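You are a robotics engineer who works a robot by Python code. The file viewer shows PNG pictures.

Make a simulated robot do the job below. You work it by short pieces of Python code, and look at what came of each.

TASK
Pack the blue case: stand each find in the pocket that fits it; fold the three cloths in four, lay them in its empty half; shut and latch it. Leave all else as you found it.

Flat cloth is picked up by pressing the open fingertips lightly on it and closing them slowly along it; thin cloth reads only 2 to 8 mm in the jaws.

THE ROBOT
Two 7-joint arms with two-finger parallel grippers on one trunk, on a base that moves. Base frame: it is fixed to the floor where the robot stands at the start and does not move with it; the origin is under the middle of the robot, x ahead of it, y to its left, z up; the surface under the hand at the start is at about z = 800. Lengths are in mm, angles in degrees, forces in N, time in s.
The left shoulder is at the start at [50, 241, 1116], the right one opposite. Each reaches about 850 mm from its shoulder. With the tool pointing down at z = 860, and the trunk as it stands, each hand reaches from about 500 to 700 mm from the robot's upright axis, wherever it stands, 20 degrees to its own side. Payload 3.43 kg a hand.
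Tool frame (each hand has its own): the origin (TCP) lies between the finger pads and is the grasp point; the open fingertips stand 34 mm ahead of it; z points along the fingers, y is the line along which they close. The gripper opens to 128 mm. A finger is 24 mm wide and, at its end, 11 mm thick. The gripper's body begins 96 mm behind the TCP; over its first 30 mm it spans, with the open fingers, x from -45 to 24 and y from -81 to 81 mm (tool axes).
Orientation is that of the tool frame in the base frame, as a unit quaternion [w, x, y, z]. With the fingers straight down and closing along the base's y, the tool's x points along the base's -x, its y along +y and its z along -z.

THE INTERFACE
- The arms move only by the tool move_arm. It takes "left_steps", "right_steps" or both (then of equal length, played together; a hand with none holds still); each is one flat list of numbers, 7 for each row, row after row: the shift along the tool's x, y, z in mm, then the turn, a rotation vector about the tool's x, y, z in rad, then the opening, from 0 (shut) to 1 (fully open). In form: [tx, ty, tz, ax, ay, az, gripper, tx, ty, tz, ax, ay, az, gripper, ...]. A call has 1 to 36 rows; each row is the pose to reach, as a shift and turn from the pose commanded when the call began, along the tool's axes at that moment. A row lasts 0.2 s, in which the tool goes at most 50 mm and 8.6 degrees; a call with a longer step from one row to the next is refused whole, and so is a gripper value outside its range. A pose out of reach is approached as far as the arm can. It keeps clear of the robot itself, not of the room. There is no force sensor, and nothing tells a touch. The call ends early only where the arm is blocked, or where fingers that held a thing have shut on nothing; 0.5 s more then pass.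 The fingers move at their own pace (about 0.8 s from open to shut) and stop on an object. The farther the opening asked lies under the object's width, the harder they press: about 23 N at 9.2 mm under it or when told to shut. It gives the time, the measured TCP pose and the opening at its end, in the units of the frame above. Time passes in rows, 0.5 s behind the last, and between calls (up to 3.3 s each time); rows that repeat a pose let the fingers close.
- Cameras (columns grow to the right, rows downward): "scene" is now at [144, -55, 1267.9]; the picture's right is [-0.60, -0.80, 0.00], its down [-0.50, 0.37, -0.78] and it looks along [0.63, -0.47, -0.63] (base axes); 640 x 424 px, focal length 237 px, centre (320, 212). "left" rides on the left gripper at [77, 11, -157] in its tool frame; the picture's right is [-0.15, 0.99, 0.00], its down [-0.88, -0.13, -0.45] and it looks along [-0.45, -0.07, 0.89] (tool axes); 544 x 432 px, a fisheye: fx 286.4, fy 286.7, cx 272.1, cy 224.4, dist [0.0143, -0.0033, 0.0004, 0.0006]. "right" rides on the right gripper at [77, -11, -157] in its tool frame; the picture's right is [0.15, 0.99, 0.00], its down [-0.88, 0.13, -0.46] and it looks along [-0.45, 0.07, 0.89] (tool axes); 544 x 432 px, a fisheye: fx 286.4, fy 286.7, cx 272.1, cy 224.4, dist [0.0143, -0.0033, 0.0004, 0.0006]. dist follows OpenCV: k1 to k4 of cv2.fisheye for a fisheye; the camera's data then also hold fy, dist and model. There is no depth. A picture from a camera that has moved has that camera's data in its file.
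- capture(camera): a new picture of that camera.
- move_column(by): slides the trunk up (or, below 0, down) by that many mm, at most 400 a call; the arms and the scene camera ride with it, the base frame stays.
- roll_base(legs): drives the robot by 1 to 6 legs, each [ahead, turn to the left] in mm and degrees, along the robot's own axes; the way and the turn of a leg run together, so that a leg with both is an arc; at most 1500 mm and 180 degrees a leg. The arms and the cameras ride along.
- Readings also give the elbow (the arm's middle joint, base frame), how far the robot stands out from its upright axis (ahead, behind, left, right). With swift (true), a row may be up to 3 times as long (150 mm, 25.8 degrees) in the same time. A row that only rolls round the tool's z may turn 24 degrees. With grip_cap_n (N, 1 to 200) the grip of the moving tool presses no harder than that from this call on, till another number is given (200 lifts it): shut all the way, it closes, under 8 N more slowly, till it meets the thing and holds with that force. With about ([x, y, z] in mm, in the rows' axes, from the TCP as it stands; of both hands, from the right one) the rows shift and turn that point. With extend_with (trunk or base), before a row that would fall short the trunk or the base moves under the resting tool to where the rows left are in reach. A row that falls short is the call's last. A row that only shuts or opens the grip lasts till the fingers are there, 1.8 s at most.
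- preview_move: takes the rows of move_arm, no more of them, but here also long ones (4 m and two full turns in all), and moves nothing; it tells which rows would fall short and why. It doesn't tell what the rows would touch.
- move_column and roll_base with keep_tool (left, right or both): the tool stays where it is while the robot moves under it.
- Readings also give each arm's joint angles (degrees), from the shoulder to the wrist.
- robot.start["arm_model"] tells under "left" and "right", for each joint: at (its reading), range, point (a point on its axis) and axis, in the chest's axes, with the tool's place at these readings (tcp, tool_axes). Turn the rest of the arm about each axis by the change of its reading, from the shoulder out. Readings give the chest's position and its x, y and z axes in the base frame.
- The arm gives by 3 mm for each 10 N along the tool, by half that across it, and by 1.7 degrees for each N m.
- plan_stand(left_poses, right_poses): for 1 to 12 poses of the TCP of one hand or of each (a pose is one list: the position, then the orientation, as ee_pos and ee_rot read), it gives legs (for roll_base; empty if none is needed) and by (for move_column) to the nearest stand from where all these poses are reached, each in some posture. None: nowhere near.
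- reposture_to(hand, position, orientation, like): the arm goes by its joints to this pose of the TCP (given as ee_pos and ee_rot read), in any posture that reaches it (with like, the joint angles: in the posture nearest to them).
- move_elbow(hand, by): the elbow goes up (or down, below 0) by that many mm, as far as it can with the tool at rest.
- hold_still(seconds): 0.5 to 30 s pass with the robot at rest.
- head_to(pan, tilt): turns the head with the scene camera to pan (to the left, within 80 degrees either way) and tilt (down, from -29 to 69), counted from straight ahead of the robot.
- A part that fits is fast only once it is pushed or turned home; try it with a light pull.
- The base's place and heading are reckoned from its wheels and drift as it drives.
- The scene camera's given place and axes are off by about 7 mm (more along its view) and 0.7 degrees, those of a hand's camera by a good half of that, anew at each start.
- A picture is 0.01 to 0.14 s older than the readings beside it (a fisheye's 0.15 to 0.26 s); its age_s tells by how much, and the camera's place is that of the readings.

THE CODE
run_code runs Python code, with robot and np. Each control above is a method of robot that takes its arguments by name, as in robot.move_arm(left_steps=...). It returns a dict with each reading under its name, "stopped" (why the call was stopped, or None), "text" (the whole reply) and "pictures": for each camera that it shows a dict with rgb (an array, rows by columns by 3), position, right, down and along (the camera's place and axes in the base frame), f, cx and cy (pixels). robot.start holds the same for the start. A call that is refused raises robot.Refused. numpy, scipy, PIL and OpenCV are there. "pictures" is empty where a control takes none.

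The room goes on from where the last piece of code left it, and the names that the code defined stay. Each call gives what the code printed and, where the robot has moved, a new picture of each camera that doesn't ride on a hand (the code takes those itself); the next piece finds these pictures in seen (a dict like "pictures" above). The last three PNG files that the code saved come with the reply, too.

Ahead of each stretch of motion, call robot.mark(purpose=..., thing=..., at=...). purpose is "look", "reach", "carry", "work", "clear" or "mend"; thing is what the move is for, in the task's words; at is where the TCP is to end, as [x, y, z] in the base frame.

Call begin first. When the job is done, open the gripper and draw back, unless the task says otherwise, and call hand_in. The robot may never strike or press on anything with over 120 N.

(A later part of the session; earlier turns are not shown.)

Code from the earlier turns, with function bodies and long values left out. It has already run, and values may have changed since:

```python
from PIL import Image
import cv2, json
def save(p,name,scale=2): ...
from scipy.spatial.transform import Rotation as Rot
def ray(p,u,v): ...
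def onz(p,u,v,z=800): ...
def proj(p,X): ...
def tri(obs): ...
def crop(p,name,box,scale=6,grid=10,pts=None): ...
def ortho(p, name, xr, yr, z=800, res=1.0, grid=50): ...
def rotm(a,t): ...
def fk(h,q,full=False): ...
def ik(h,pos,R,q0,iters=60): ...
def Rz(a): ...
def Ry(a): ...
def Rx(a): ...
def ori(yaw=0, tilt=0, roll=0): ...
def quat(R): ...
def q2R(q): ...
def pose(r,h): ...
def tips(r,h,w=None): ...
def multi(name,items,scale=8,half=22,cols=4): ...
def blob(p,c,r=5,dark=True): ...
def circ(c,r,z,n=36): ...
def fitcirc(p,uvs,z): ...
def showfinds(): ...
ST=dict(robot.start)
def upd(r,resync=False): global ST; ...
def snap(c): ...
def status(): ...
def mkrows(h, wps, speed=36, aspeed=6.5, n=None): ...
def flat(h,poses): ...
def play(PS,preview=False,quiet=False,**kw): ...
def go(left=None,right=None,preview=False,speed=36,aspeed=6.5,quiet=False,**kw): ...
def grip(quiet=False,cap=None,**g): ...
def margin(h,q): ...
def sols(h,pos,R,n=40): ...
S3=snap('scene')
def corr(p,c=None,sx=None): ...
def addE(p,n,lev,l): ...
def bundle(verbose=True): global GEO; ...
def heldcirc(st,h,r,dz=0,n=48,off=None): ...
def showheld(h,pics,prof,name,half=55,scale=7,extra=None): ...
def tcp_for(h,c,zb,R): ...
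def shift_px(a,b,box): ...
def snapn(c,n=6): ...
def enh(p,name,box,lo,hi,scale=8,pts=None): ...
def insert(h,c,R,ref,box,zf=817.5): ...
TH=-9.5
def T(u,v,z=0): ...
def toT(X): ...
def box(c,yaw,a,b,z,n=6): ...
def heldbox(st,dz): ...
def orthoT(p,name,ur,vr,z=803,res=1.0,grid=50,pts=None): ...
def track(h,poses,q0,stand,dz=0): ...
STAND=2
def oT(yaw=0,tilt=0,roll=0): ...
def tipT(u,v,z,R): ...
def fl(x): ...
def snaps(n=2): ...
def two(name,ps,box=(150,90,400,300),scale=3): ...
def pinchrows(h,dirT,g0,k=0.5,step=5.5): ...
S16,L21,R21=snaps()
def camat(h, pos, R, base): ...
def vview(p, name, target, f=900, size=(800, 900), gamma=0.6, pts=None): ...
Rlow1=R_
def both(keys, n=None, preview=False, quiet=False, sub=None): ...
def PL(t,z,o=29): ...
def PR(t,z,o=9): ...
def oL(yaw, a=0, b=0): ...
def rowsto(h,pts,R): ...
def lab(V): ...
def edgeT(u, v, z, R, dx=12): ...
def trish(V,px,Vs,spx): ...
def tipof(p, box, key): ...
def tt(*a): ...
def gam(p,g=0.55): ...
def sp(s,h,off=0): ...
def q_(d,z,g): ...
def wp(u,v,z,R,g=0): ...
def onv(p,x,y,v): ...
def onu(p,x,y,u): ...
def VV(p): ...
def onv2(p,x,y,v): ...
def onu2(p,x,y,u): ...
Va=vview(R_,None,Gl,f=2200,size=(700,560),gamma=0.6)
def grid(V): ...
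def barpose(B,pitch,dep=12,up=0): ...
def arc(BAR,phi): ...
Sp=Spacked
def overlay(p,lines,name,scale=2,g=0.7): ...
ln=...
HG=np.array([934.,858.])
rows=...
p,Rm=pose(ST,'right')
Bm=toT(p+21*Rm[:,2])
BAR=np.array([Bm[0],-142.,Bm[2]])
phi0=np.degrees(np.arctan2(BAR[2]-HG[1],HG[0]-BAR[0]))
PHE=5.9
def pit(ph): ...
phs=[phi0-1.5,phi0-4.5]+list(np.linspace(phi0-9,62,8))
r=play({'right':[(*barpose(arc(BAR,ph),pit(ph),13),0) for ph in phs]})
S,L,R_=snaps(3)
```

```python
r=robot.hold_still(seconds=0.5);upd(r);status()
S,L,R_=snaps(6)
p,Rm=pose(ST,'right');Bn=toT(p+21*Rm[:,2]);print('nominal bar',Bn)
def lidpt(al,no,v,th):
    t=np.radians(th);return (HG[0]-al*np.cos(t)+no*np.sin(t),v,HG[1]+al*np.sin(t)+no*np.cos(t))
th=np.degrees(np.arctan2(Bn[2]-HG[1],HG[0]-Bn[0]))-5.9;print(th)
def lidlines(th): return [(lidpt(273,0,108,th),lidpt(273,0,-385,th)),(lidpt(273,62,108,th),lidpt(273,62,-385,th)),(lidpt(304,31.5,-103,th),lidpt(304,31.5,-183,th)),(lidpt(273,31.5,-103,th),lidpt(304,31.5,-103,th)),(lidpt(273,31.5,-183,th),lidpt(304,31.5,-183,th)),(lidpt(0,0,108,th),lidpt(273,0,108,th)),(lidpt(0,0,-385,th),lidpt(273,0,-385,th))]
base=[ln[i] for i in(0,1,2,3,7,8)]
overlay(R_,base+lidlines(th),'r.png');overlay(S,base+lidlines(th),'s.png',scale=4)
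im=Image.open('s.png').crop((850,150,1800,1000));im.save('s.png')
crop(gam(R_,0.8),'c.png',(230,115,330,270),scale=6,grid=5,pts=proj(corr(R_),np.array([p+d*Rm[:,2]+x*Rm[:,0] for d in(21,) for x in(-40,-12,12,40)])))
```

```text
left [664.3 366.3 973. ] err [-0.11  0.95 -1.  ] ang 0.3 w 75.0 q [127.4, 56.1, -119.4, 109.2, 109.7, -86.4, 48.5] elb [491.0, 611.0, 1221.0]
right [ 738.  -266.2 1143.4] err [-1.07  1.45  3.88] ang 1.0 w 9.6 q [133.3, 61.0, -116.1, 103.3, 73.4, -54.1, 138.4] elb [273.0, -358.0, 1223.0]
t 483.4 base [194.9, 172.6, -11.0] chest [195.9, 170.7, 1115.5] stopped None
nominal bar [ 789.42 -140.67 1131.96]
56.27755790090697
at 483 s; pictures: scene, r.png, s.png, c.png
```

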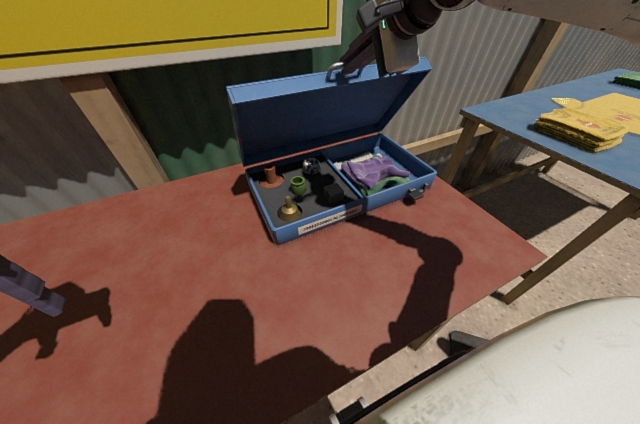

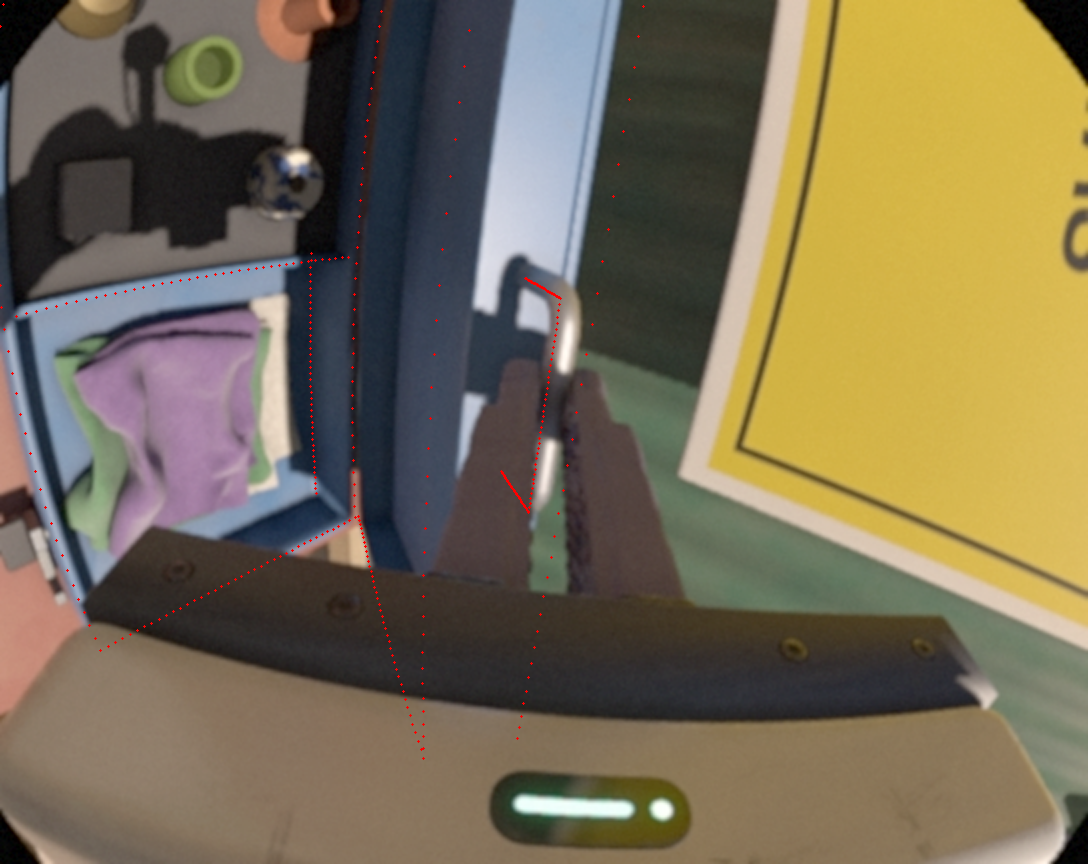

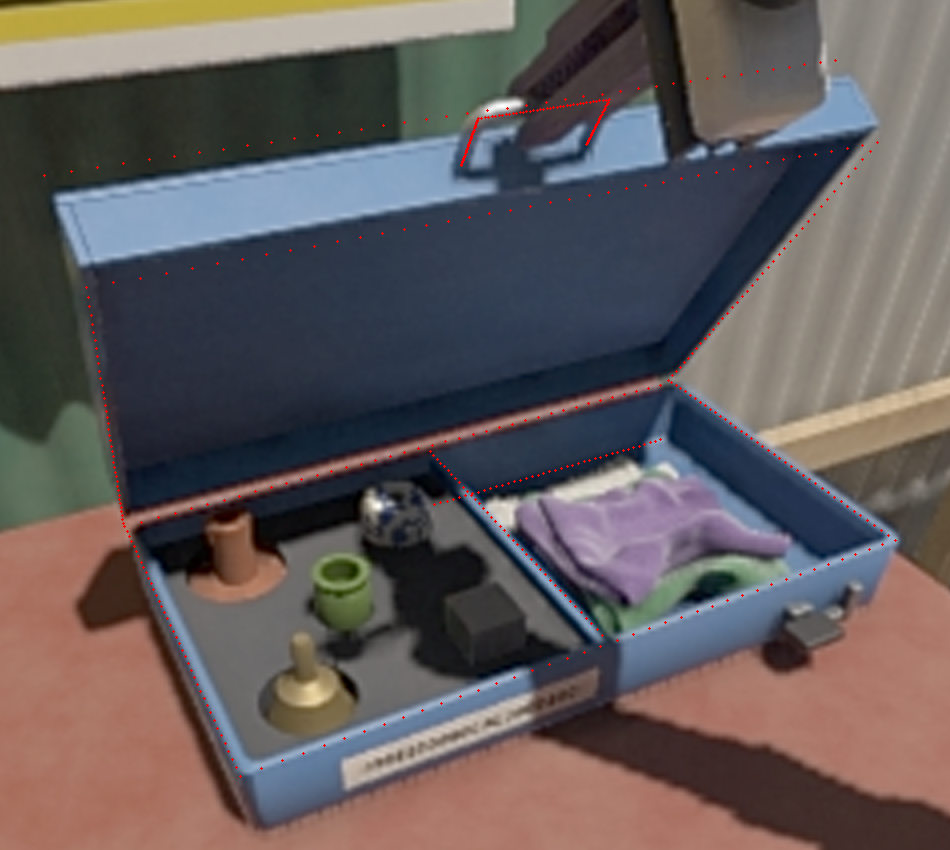

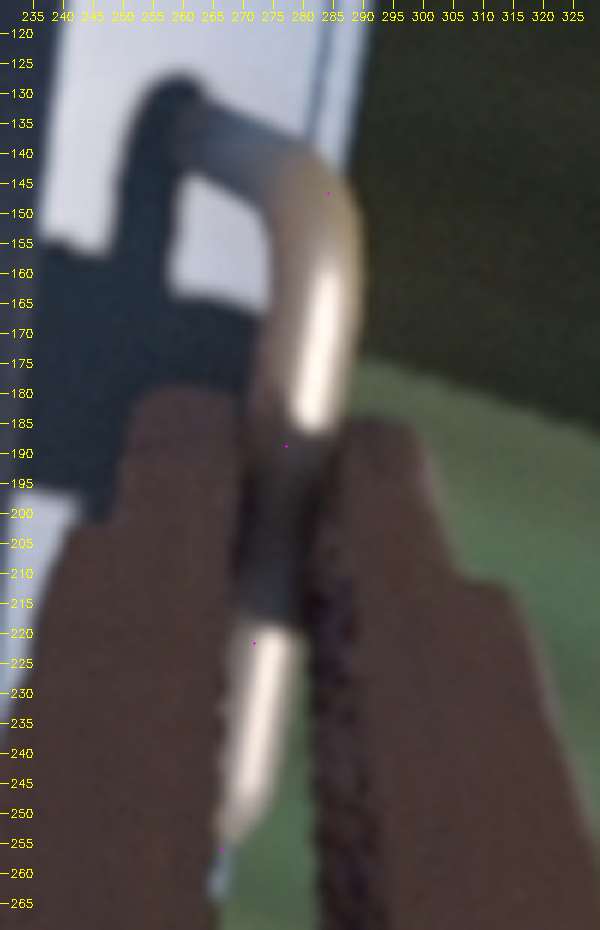

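```python
HG=np.array([929.,860.]);BAR=np.array([Bn[0],-141.,Bn[2]])
ph1=np.degrees(np.arctan2(BAR[2]-HG[1],HG[0]-BAR[0]));print(ph1,np.hypot(BAR[0]-HG[0],BAR[2]-HG[1]))
phs=[ph1-2.5]+list(np.linspace(ph1-7,20,8))+[17]
r=play({'right':[(*barpose(arc(BAR,ph),pit(ph-0.8),13),0) for ph in phs]})
p,Rm=pose(ST,'right');Bn=toT(p+21*Rm[:,2]);print('bar',Bn,'cmd',arc(BAR,17))
S,L,R_=snaps(3)
save(gam(R_,0.7),'r.png')
crop(gam(S,0.7),'c.png',(230,110,460,260),scale=5)
```

```text
62.83144479007156 305.682985932623
left [664.7 366.1 972.9] err [ 0.29  0.75 -1.1 ] ang 0.3 w 75.0 q [127.4, 56.1, -119.3, 109.2, 109.8, -86.4, 48.5] elb [491.0, 611.0, 1221.0]
right [ 592.5 -241.3  965.5] err [ 0.25  0.77 -0.68] ang 0.3 w 9.8 q [127.9, 80.0, -122.1, 130.3, 69.3, -65.8, 143.1] elb [202.1, -385.0, 1150.0]
t 485.9 base [194.9, 172.5, -11.0] chest [196.3, 170.5, 1115.4] stopped None
bar [ 636.86 -140.2   948.74] cmd [ 636.67 -141.    949.37]
at 486 s; pictures: scene, r.png, c.png
```

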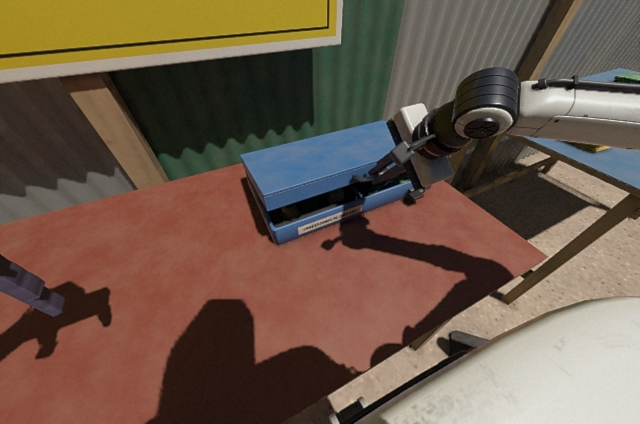

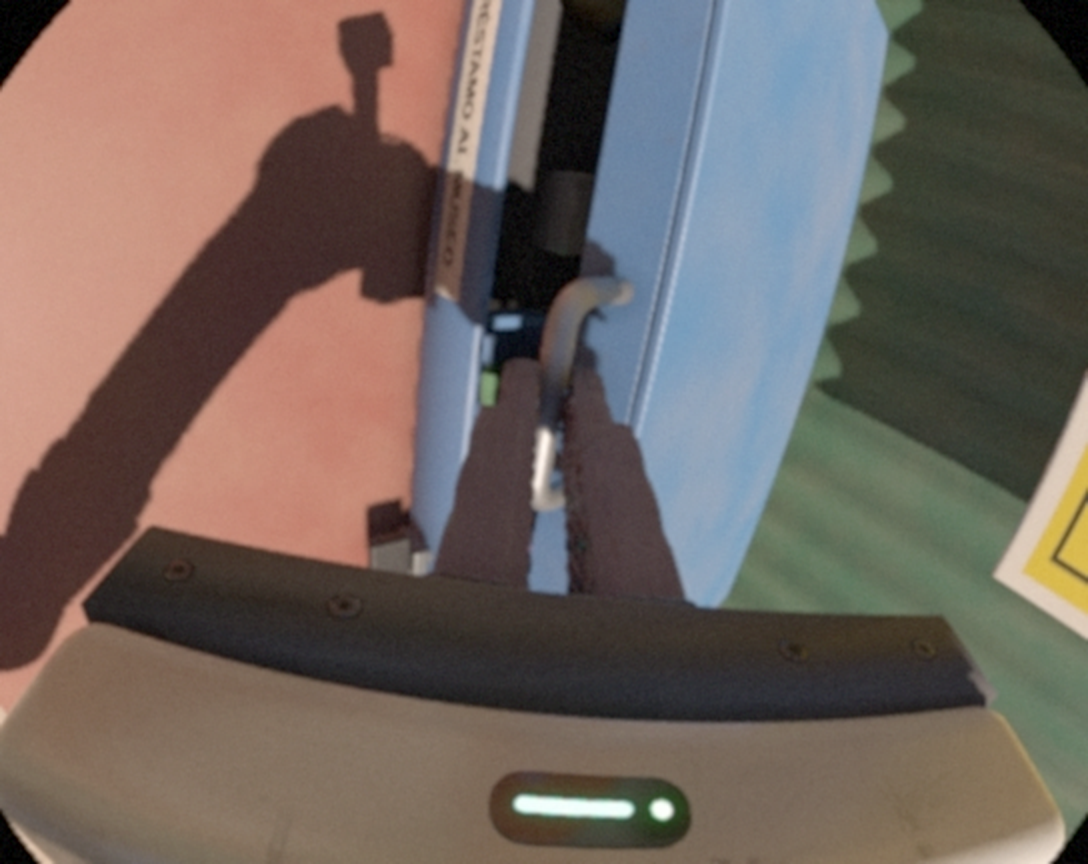

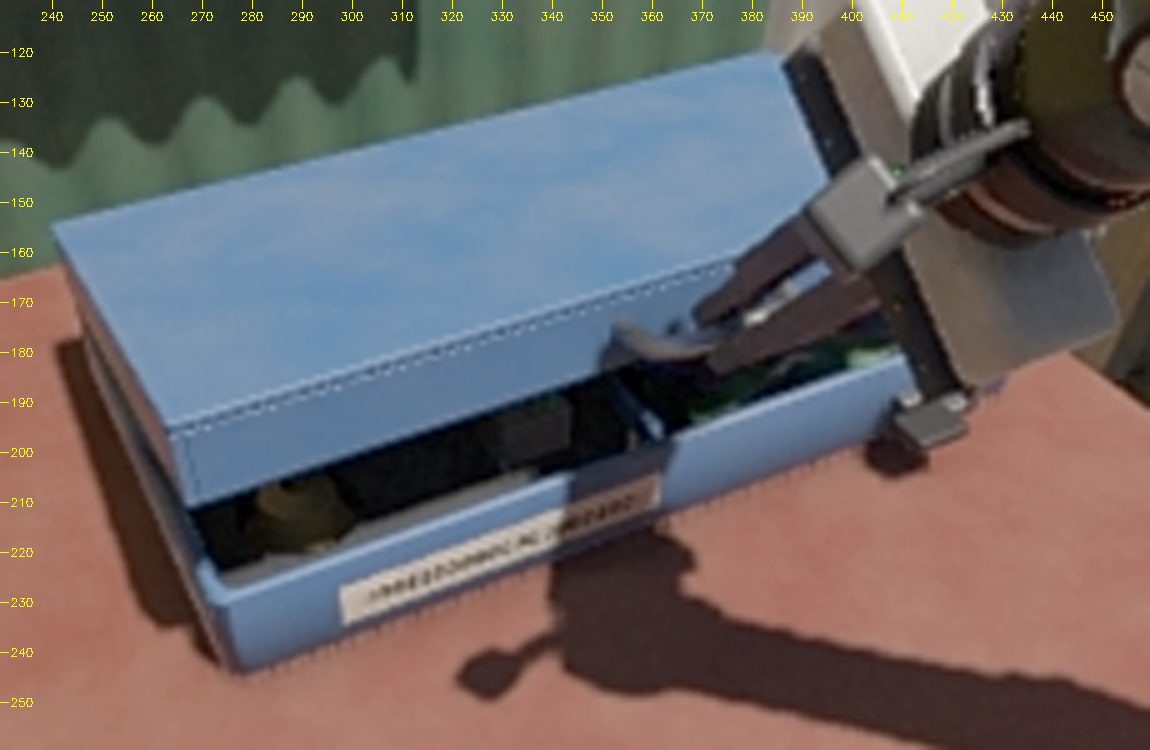

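```python
phs=[14,10.8,8.2,6.6,5.6,5.0]
r=play({'right':[(*barpose(arc(BAR,ph),min(58,pit(max(ph-0.8,PHE))),13),0) for ph in phs]})
p,Rm=pose(ST,'right');Bn=toT(p+21*Rm[:,2]);print('bar',Bn,'cmd',arc(BAR,5.0))
S,L,R_=snaps(4)
save(gam(R_,0.7),'r.png')
crop(gam(S,0.7),'c.png',(230,110,460,260),scale=5)
```

```text
left [664.8 366.2 972.8] err [ 0.39  0.85 -1.2 ] ang 0.3 w 75.0 q [127.4, 56.1, -119.3, 109.2, 109.7, -86.4, 48.5] elb [491.0, 611.0, 1221.0]
right [ 582.6 -239.6  904.5] err [0.93 0.7  0.05] ang 0.6 w 9.8 q [120.0, 79.1, -124.9, 129.7, 64.1, -61.8, 145.5] elb [210.0, -385.0, 1143.0]
t 487.4 base [194.9, 172.5, -11.0] chest [196.4, 170.6, 1115.4] stopped None
bar [ 625.43 -140.16  886.79] cmd [ 624.48 -141.    886.64]
at 487 s; pictures: scene, r.png, c.png
```

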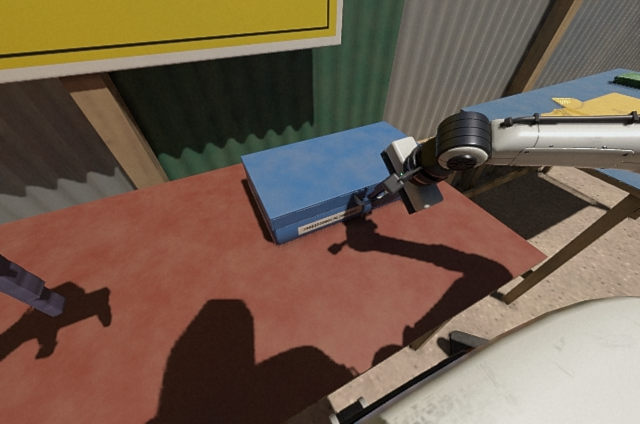

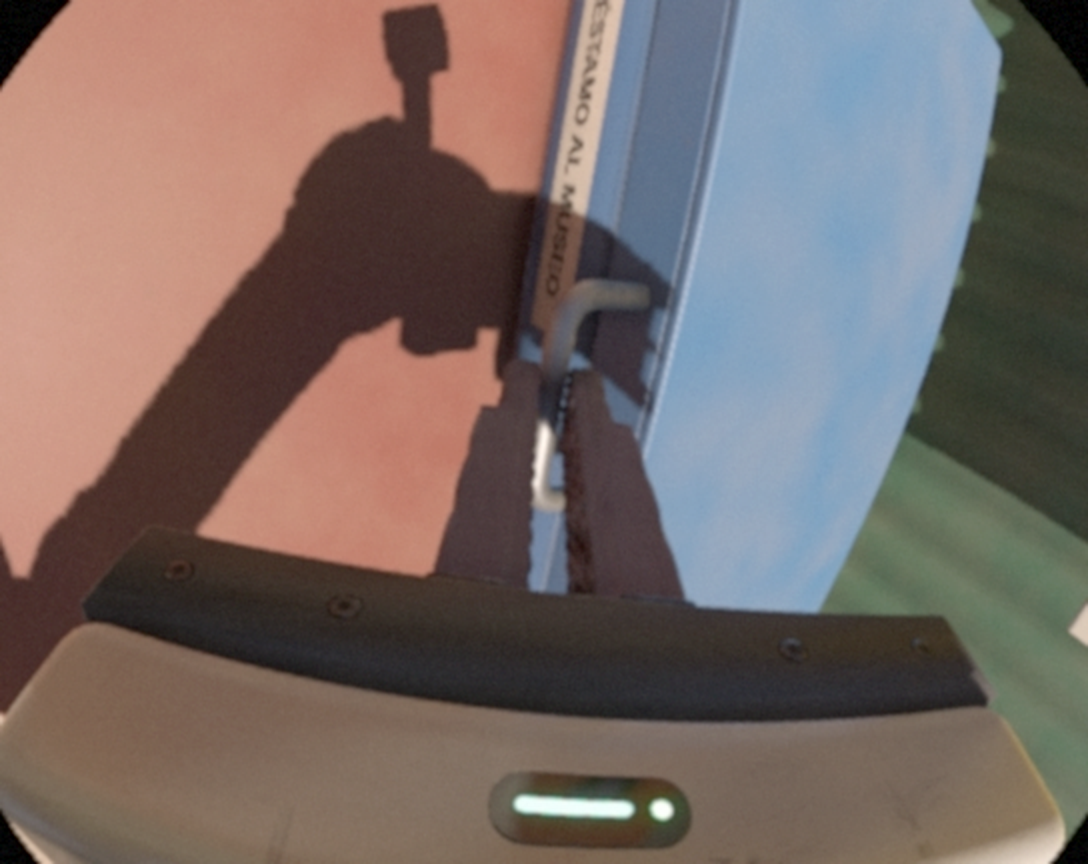

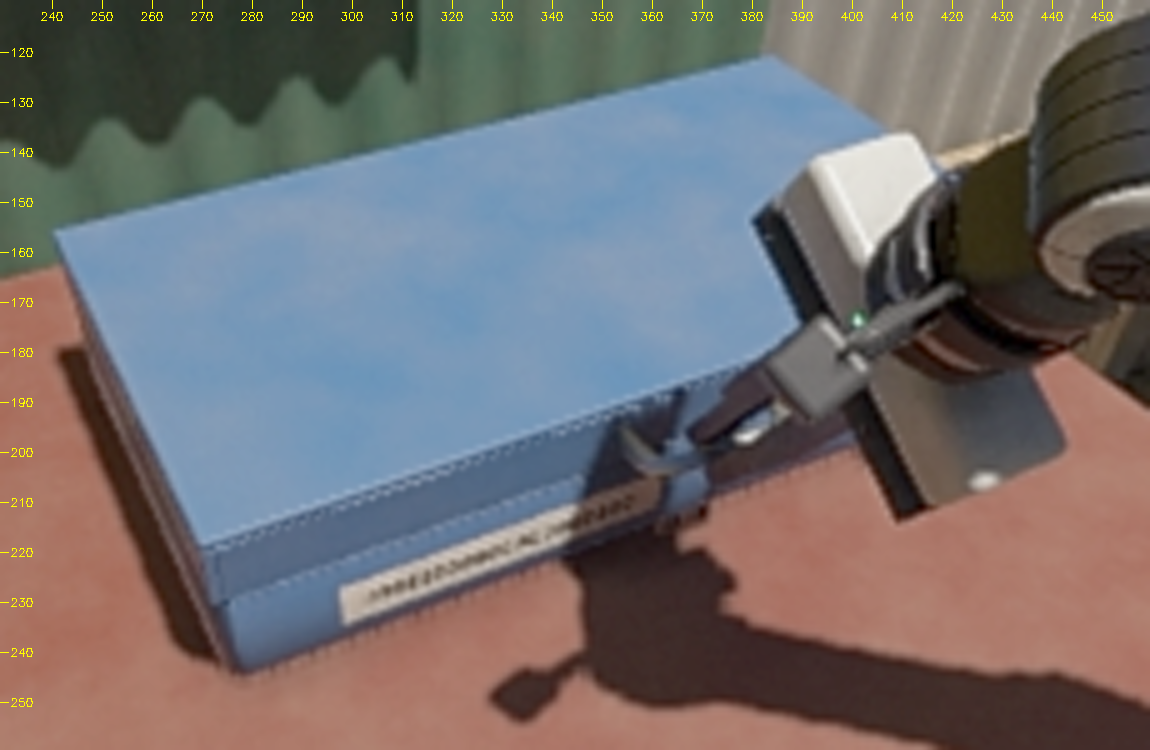

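```python
Bs=np.array([625.2,-140.5,886.6]);Bp=Bs-[0,0,3]
Rl=oL(0,10)
Wr=[(*barpose(Bs,58,-30),24),wp(580,-185,940,oL(-62,24),30),wp(595,-262,915,oL(-20,14),36),wp(622,-294,872,Rl,38)]
r=go(right=Wr,preview=True)
```

```text
16 rows; every row is in reach
at 487 s; pictures: scene
```

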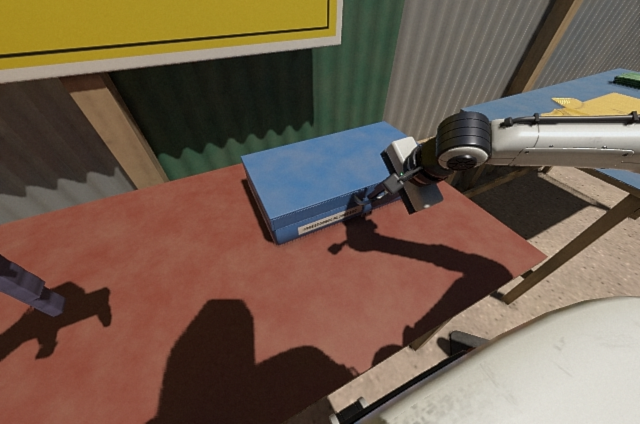

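```python
r=play({'right':[(*barpose(Bp,58,13),0)]})
p,Rm=pose(ST,'right');print('bar',toT(p+21*Rm[:,2]))
if toT(p+21*Rm[:,2])[2]>Bp[2]+0.8:
    robot.mark(purpose='clear',thing='lid handle of the blue case',at=fl(barpose(Bs,58,-30)[0]))
    r=play({'right':[(*barpose(Bs-[0,0,1],58,12),22),(*barpose(Bs-[0,0,1],58,6),23),(*barpose(Bs,58,-12),24),(*barpose(Bs,58,-32),24)]},quiet=True)
    robot.mark(purpose='reach',thing='latch of the blue case',at=fl(tipT(631,-294,830,Rl)))
    r=go(right=Wr[1:]+[wp(623,-294,868,Rl,38)],speed=34)
    S,L,R_=snaps(6)
    save(gam(R_,0.7),'r.png')
```

```text
left [664.5 366.4 973. ] err [ 0.09  1.05 -1.  ] ang 0.3 w 75.0 q [127.4, 56.1, -119.3, 109.2, 109.7, -86.4, 48.5] elb [491.0, 611.0, 1221.0]
right [ 582.6 -239.6  904.5] err [0.14 0.32 3.09] ang 0.7 w 9.6 q [119.8, 79.1, -124.9, 129.7, 64.0, -61.7, 145.5] elb [210.0, -385.0, 1143.0]
t 487.7 base [194.9, 172.5, -11.0] chest [196.1, 170.8, 1115.5] stopped None
bar [ 625.46 -140.19  886.8 ]
left [664.6 365.9 972.9] err [ 0.19  0.55 -1.1 ] ang 0.3 w 75.0 q [127.3, 56.1, -119.4, 109.2, 109.7, -86.4, 48.5] elb [491.0, 611.0, 1222.0]
right [ 560.3 -392.   901.4] err [ 0.19 -0.18 -0.08] ang 0.3 w 38.8 q [117.8, 77.4, -119.7, 93.6, 93.6, -77.5, 13.1] elb [220.0, -384.0, 1147.0]
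t 492.5 base [194.9, 172.5, -11.0] chest [196.3, 170.3, 1115.9] stopped None
at 492 s; pictures: scene, r.png
```

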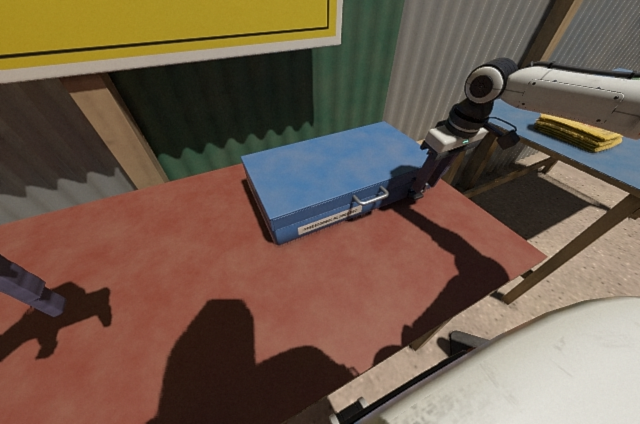

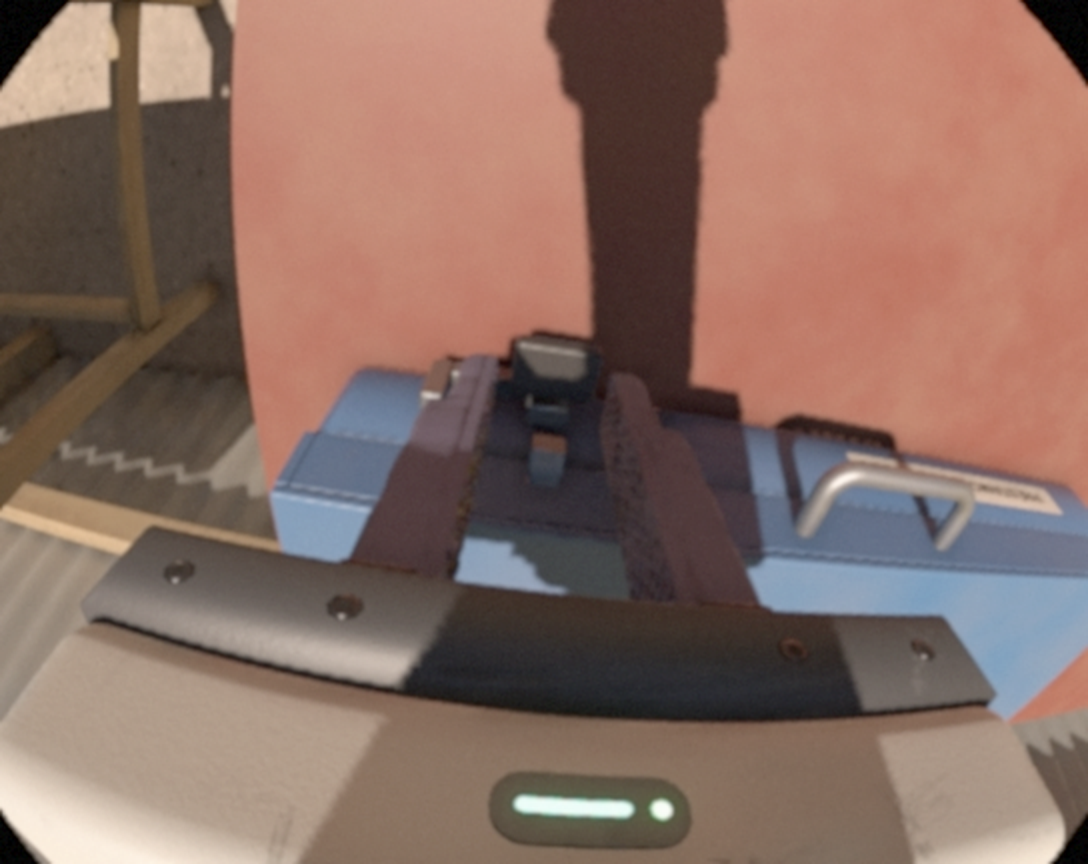

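```python
R_=snapn('right',14);R_['stand']=STAND
Gl=T(640,-305,840)
Vc=vview(R_,None,Gl,f=2000,size=(900,700),gamma=0.5)
Image.fromarray(grid(Vc)).save('t.png')
print(toT(np.array(corr(R_)['position'])))
# rectified on the plane of the case front
def front(p,name,u0,vr,zr,res=0.15,g=0.5):
    q=corr(p);vs=np.arange(vr[1],vr[0],-res);zs=np.arange(zr[1],zr[0],-res)
    Z,V_=np.meshgrid(zs,vs,indexing='ij');Wd=np.stack([np.full_like(Z,u0),V_,Z],-1)@Rz(TH).T
    uv=proj(q,Wd).astype(np.float32);im=cv2.remap(gam(p,g)['rgb'],uv[...,0],uv[...,1],cv2.INTER_CUBIC).copy()
    for z in range(int(np.ceil(zr[0]/10))*10,zr[1],10):
        r_=int((zr[1]-z)/res);cv2.putText(im,str(z),(2,r_+4),0,0.4,(255,255,0),1)
        for v in range(int(np.ceil(vr[0]/10))*10,vr[1],10): cv2.drawMarker(im,(int((vr[1]-v)/res),r_),(0,200,255),cv2.MARKER_CROSS,5,1)
    for v in range(int(np.ceil(vr[0]/10))*10,vr[1],10): cv2.putText(im,str(v),(int((vr[1]-v)/res)-14,12),0,0.4,(255,255,0),1)
    if name: Image.fromarray(im).save(name)
    return im
front(R_,'f.png',645,(-380,-240),(780,910));
```

```text
[ 518.51 -306.56 1040.76]
at 492 s; pictures: t.png, f.png
```

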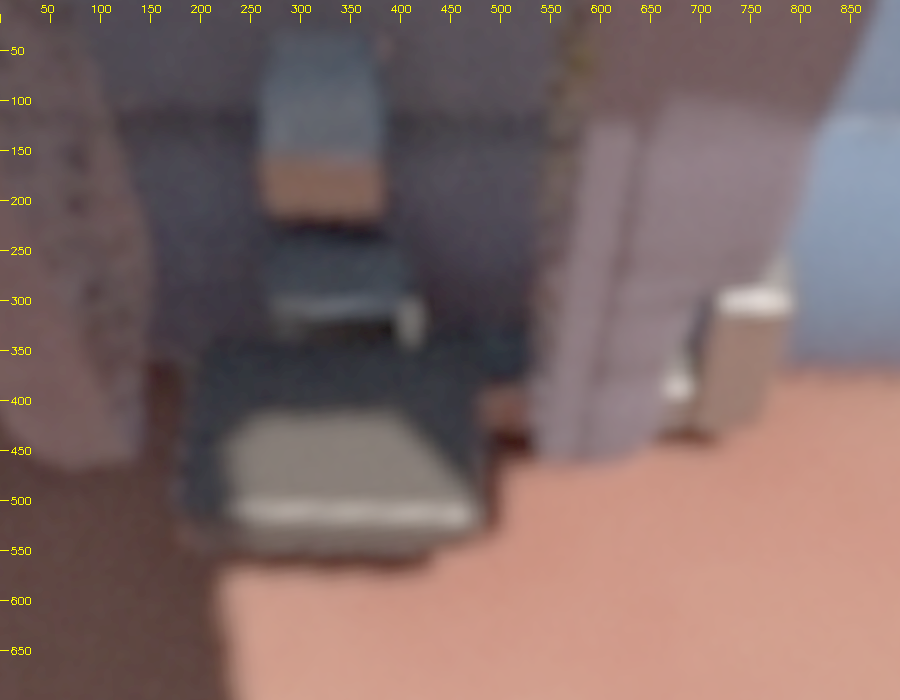

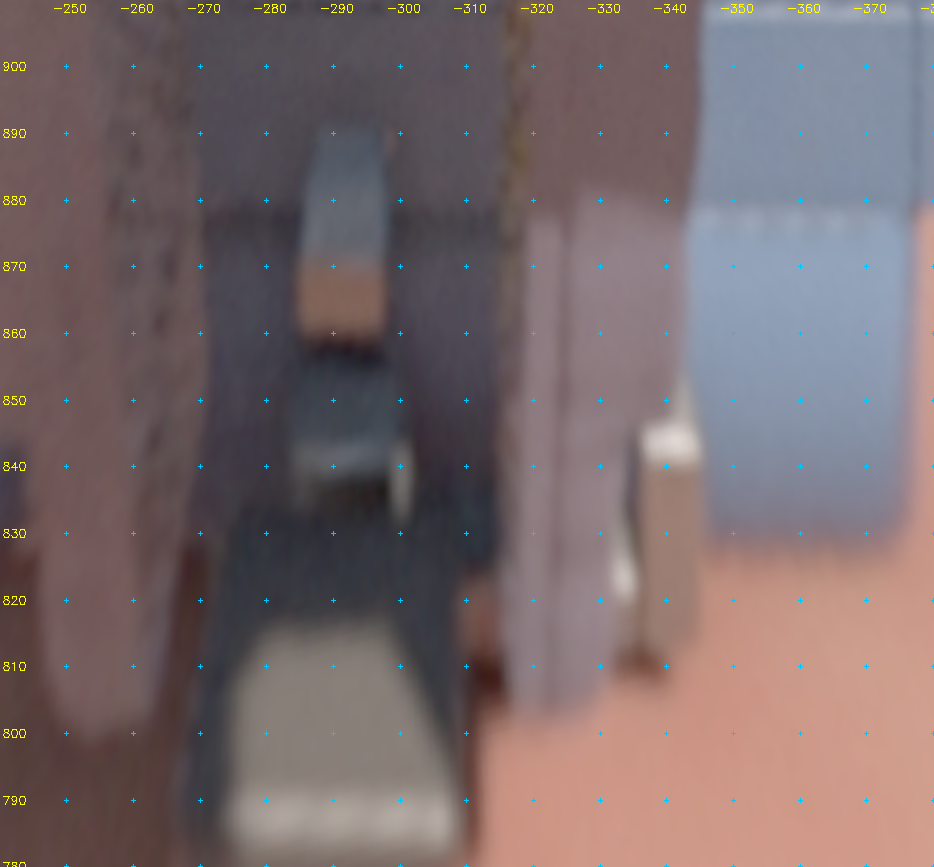

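```python
tt((Va,473,350),(Vc,484,512))
tt((Va,466,556),(Vc,180,503))
tt((Va,322,342),(Vc,472,340))
tt((Va,305,554),(Vc,206,338))
print('hub');tt((Va,298,487),(Vc,272,305));tt((Va,303,378),(Vc,420,305))
print('nose');tt((Va,320,98),(Vc,790,300));tt((Va,318,147),(Vc,718,298))
def ons(V,x,y,u):
    o=toT(V['position']);d=toT(ray(V,x,y));return (o+d*(u-o[0])/d[0]).round(1)
print('wing front top/bottom',ons(Vc,330,508,620),ons(Vc,330,556,620))
print('seam',[ons(Vc,200,122,u) for u in(655,657,660)],'pin root',ons(Vc,325,32,657),'pin tip top/bottom',[ (ons(Vc,322,158,u),ons(Vc,322,218,u)) for u in(640,644)])
print('case foot',toT(onz(corr(R_),200,187,801.3)))
```

```text
[ 621.5 -308.3  833.1] [1.2, 1.2]
[ 621.1 -274.2  836.5] [0.3, 0.3]
[ 643.8 -307.1  835.2] [0.7, 0.7]
[ 644.5 -274.7  833.6] [0.9, 0.9]
hub
[ 645.9 -283.   839. ] [0.9, 0.9]
[ 646.5 -300.4  838.2] [1.2, 1.2]
nose
[ 646.1 -344.7  841.6] [0.5, 0.5]
[ 646.  -336.1  842. ] [0.5, 0.5]
wing front top/bottom [ 620.  -291.7  838.3] [ 620.  -291.1  825.7]
seam [array([ 655. , -277. ,  863.6]), array([ 657. , -276.6,  861. ]), array([ 660. , -275.9,  857.1])] pin root [ 657.  -291.5  876.8] pin tip top/bottom [(array([ 640. , -292. ,  877.3]), array([ 640. , -291.4,  866.7])), (array([ 644. , -291.5,  871.9]), array([ 644. , -290.9,  861. ]))]
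case foot [ 662.51 -363.39  801.3 ]
at 492 s; pictures: none, as the robot has not moved
```

```python
v0=-291.5
def lrow(z,Lf,Rf_,u=630): return (tipT(u,v0+(Lf+Rf_)/2,z,Rl),Rl,Lf-Rf_)
robot.mark(purpose='work',thing='latch of the blue case',at=fl(tipT(630,v0,820,Rl)))
r=play({'right':[lrow(853,11,-22,627),lrow(842,10.5,-21.5),lrow(837,10.5,-21.5),lrow(833,11,-21),lrow(829,11,-21),lrow(826,10.5,-21.5),lrow(824.5,10,-22)]})
p,Rm=pose(ST,'right');print('tips',toT(p+34*Rm[:,2]))
S,L,R_=snaps(8)
Vc=vview(R_,None,Gl,f=1500,size=(900,700),gamma=0.5)
Image.fromarray(grid(Vc)).save('t.png')
```

```text
left [664.5 366.5 972.8] err [ 0.09  1.15 -1.2 ] ang 0.3 w 75.0 q [127.3, 56.1, -119.4, 109.2, 109.7, -86.4, 48.5] elb [491.0, 611.0, 1222.0]
right [ 567.7 -394.8  860.4] err [1.26 1.63 2.42] ang 0.6 w 32.6 q [111.7, 75.8, -120.7, 91.2, 93.5, -70.5, 12.2] elb [231.0, -384.0, 1141.0]
t 494.3 base [194.9, 172.6, -11.0] chest [196.1, 170.8, 1115.9] stopped None
tips [ 630.96 -295.39  826.92]
at 494 s; pictures: scene, t.png
```

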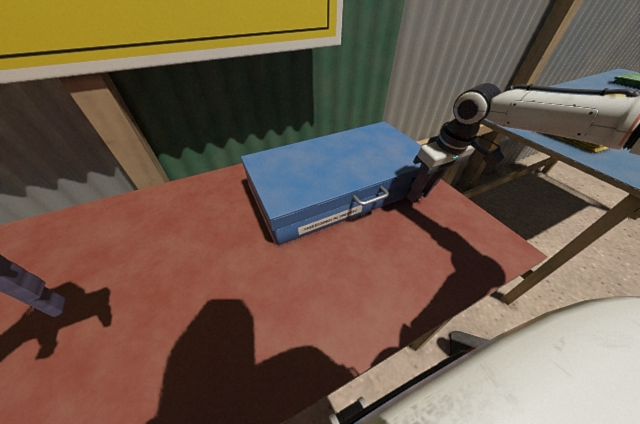

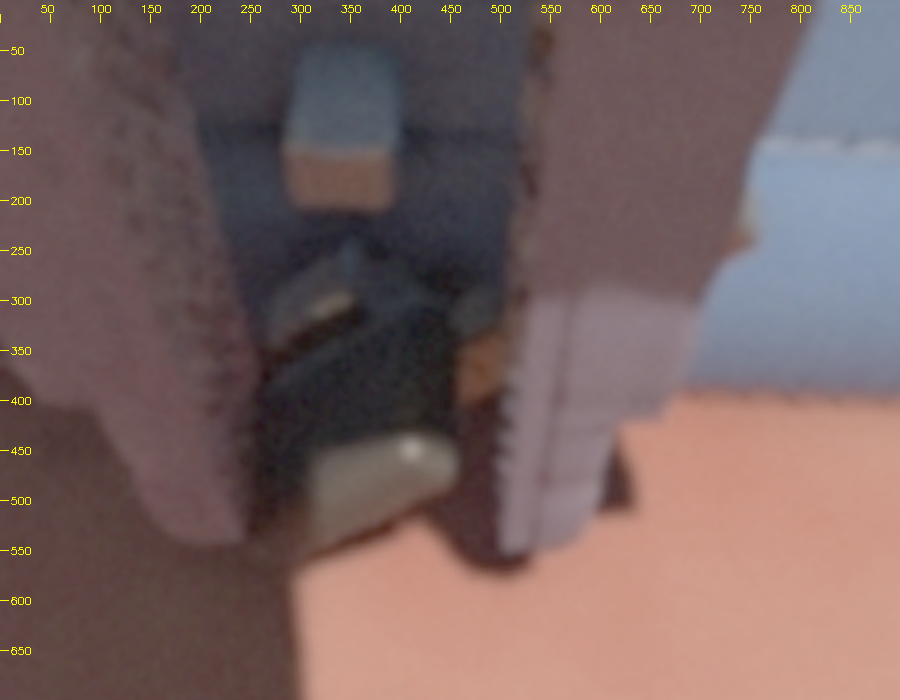

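```python
r=play({'right':[lrow(822.5,9,-17),lrow(821,7.5,-13),lrow(820,6,-9),lrow(819.5,4,-5),lrow(819.5,0,0),lrow(819.5,0,0)]})
p,Rm=pose(ST,'right');print('tips',toT(p+34*Rm[:,2]))
S,L,R_=snaps(8)
Vc=vview(R_,None,Gl,f=1500,size=(900,700),gamma=0.5)
Image.fromarray(grid(Vc)).save('t.png')
Vb=vview(S,'t2.png',T(640,-292,855),f=4000,size=(700,560),gamma=0.6)
```

```text
left [664.4 365.9 973. ] err [-0.01  0.55 -1.  ] ang 0.3 w 75.0 q [127.3, 56.1, -119.4, 109.2, 109.7, -86.4, 48.5] elb [491.0, 611.0, 1222.0]
right [ 568.3 -391.5  855.4] err [ 0.87 -0.99  2.42] ang 1.4 w 10.6 q [110.9, 75.8, -120.6, 91.5, 93.8, -69.5, 13.0] elb [231.0, -384.0, 1140.0]
t 495.7 base [194.9, 172.5, -11.0] chest [196.0, 170.4, 1115.9] stopped None
tips [ 631.11 -291.59  821.94]
at 496 s; pictures: scene, t.png, t2.png
```

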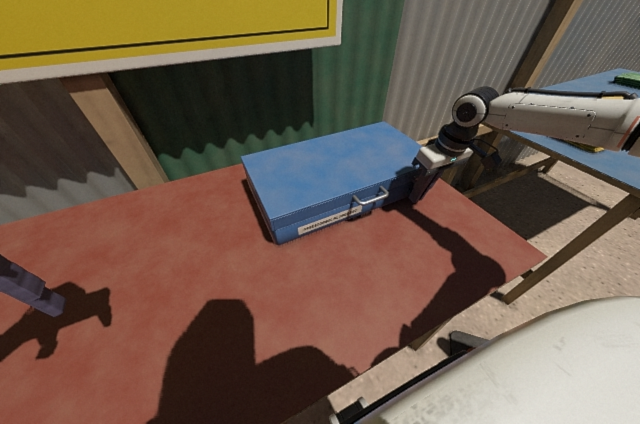

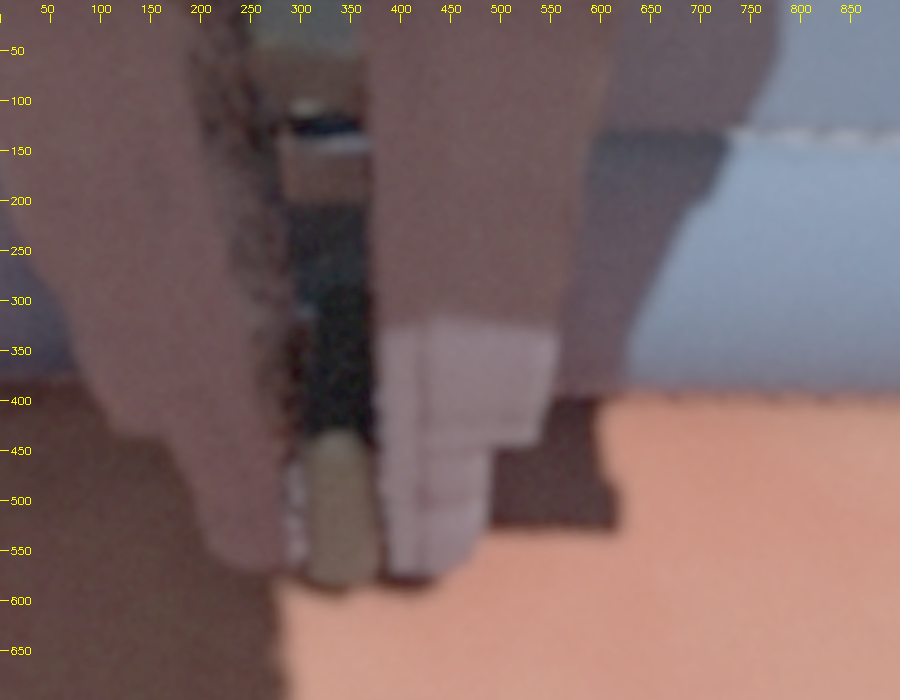

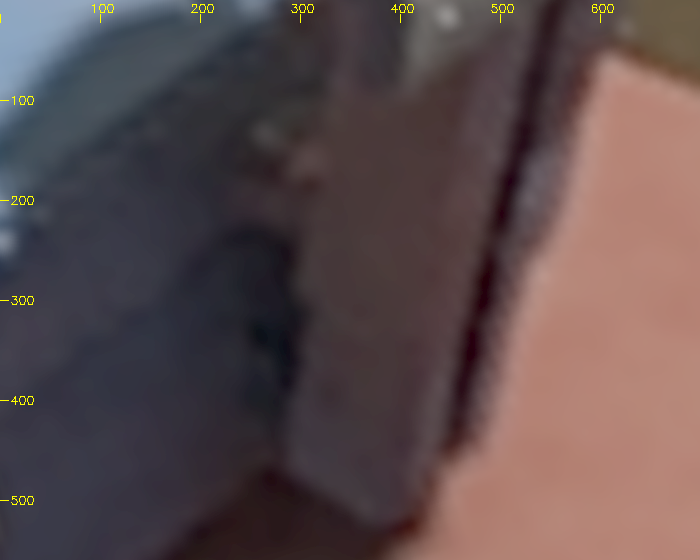

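```python
p,Rm=pose(ST,'right');print('rot err (table axes, deg)',toT(np.degrees(Rot.from_matrix(Rm@Rl.T).as_rotvec())))
print('closing axis',toT(Rm[:,1]))
front(R_,'f.png',645,(-330,-255),(820,905),res=0.1);
```

```text
rot err (table axes, deg) [ 1.33 -0.14 -0.29]
closing axis [0.01 1.   0.02]
at 496 s; pictures: f.png
```

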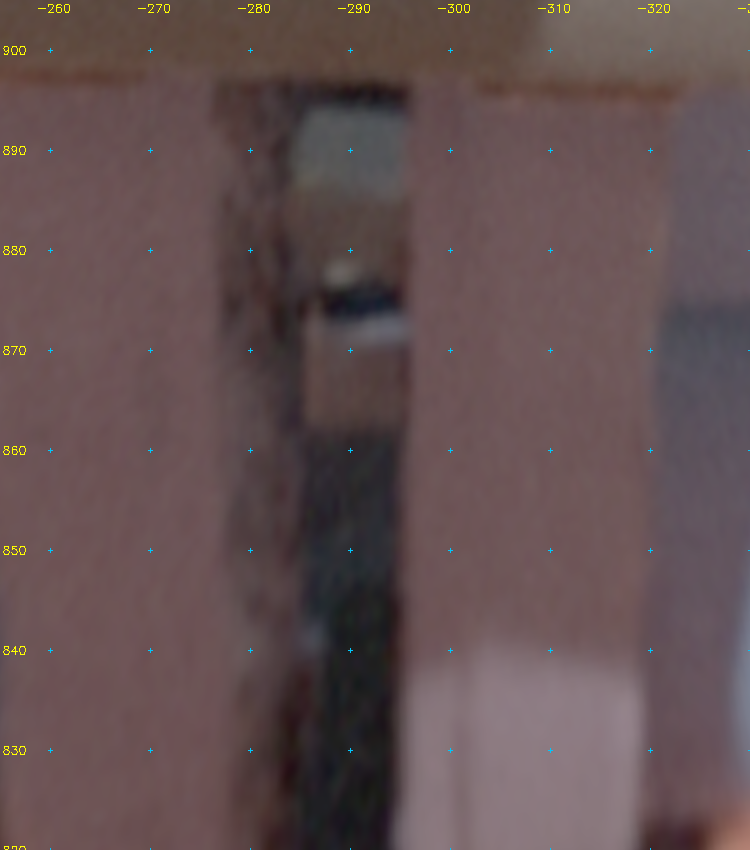

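```python
def tw(deg,g=0,z=821.6):
    R=Rz(TH)@Rx(-deg)@Rz(-TH)@Rl;d=830-z
    return (tipT(630.6,v0-d*np.sin(np.radians(deg)),830-d*np.cos(np.radians(deg)),R),R,g)
print(toT(tw(4)[1][:,1]))
r=play({'right':[tw(2),tw(4),tw(4)]})
p,Rm=pose(ST,'right');print('tips',toT(p+34*Rm[:,2]),'rot vs upright',toT(np.degrees(Rot.from_matrix(Rm@Rl.T).as_rotvec())))
S,L,R_=snaps(8)
front(R_,'f.png',645,(-330,-255),(820,905),res=0.1);
```

```text
[-0.    1.   -0.07]
left [664.6 365.7 973.1] err [ 0.19  0.35 -0.9 ] ang 0.3 w 75.0 q [127.3, 56.1, -119.4, 109.2, 109.7, -86.4, 48.5] elb [491.0, 611.0, 1222.0]
right [ 568.5 -390.   855. ] err [ 0.19 -1.12 -0.02] ang 1.3 w 12.6 q [111.3, 74.9, -121.0, 94.1, 89.0, -70.6, 17.2] elb [235.0, -384.0, 1142.0]
t 496.6 base [194.9, 172.5, -11.0] chest [196.2, 170.0, 1115.9] stopped None
tips [ 630.91 -292.45  821.54] rot vs upright [-2.73  0.1  -0.29]
at 497 s; pictures: scene, f.png
```

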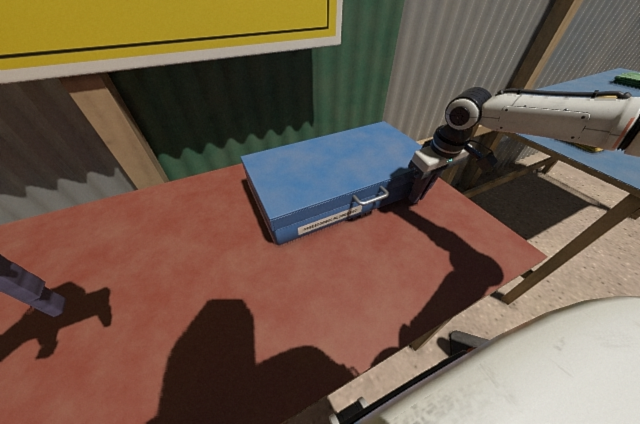

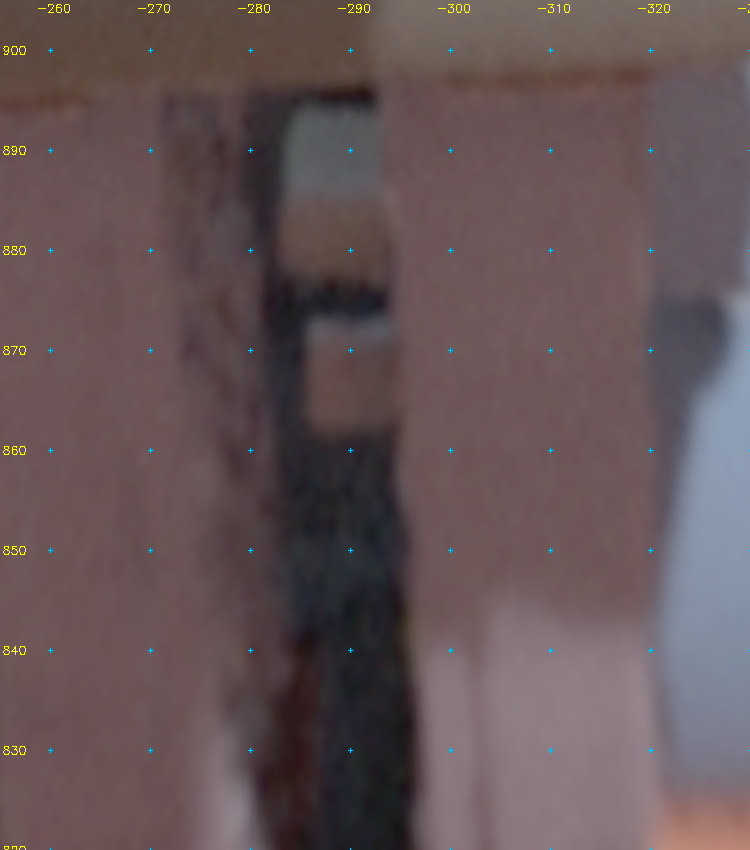

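```python
robot.mark(purpose='clear',thing='latch of the blue case',at=fl(tipT(624,v0-3,852,Rl)))
r=play({'right':[tw(2,20),(tipT(630,v0-1,824,Rl),Rl,36),(tipT(627,v0-3,840,Rl),Rl,50),(tipT(624,v0-3,852,Rl),Rl,54),(tipT(624,v0-3,853,Rl),Rl,54)]})
R_=snapn('right',14);R_['stand']=STAND
a=front(R_,None,646,(-330,-255),(800,905),res=0.12,g=0.45)
Vc=vview(R_,None,T(640,-295,850),f=1700,size=(700,a.shape[0]),gamma=0.45)
Image.fromarray(np.hstack([a,grid(Vc)])).save('f.png')
```

```text
left [664.7 365.9 972.9] err [ 0.29  0.55 -1.1 ] ang 0.3 w 75.0 q [127.3, 56.1, -119.4, 109.2, 109.7, -86.4, 48.5] elb [491.0, 611.0, 1222.0]
right [ 561.3 -393.3  886.7] err [ 0.29 -0.82  0.22] ang 0.1 w 54.0 q [113.9, 77.5, -117.7, 93.5, 92.4, -75.7, 13.3] elb [221.0, -385.0, 1142.0]
t 498.0 base [194.9, 172.5, -11.0] chest [196.4, 170.3, 1115.9] stopped None
at 498 s; pictures: scene, f.png
```

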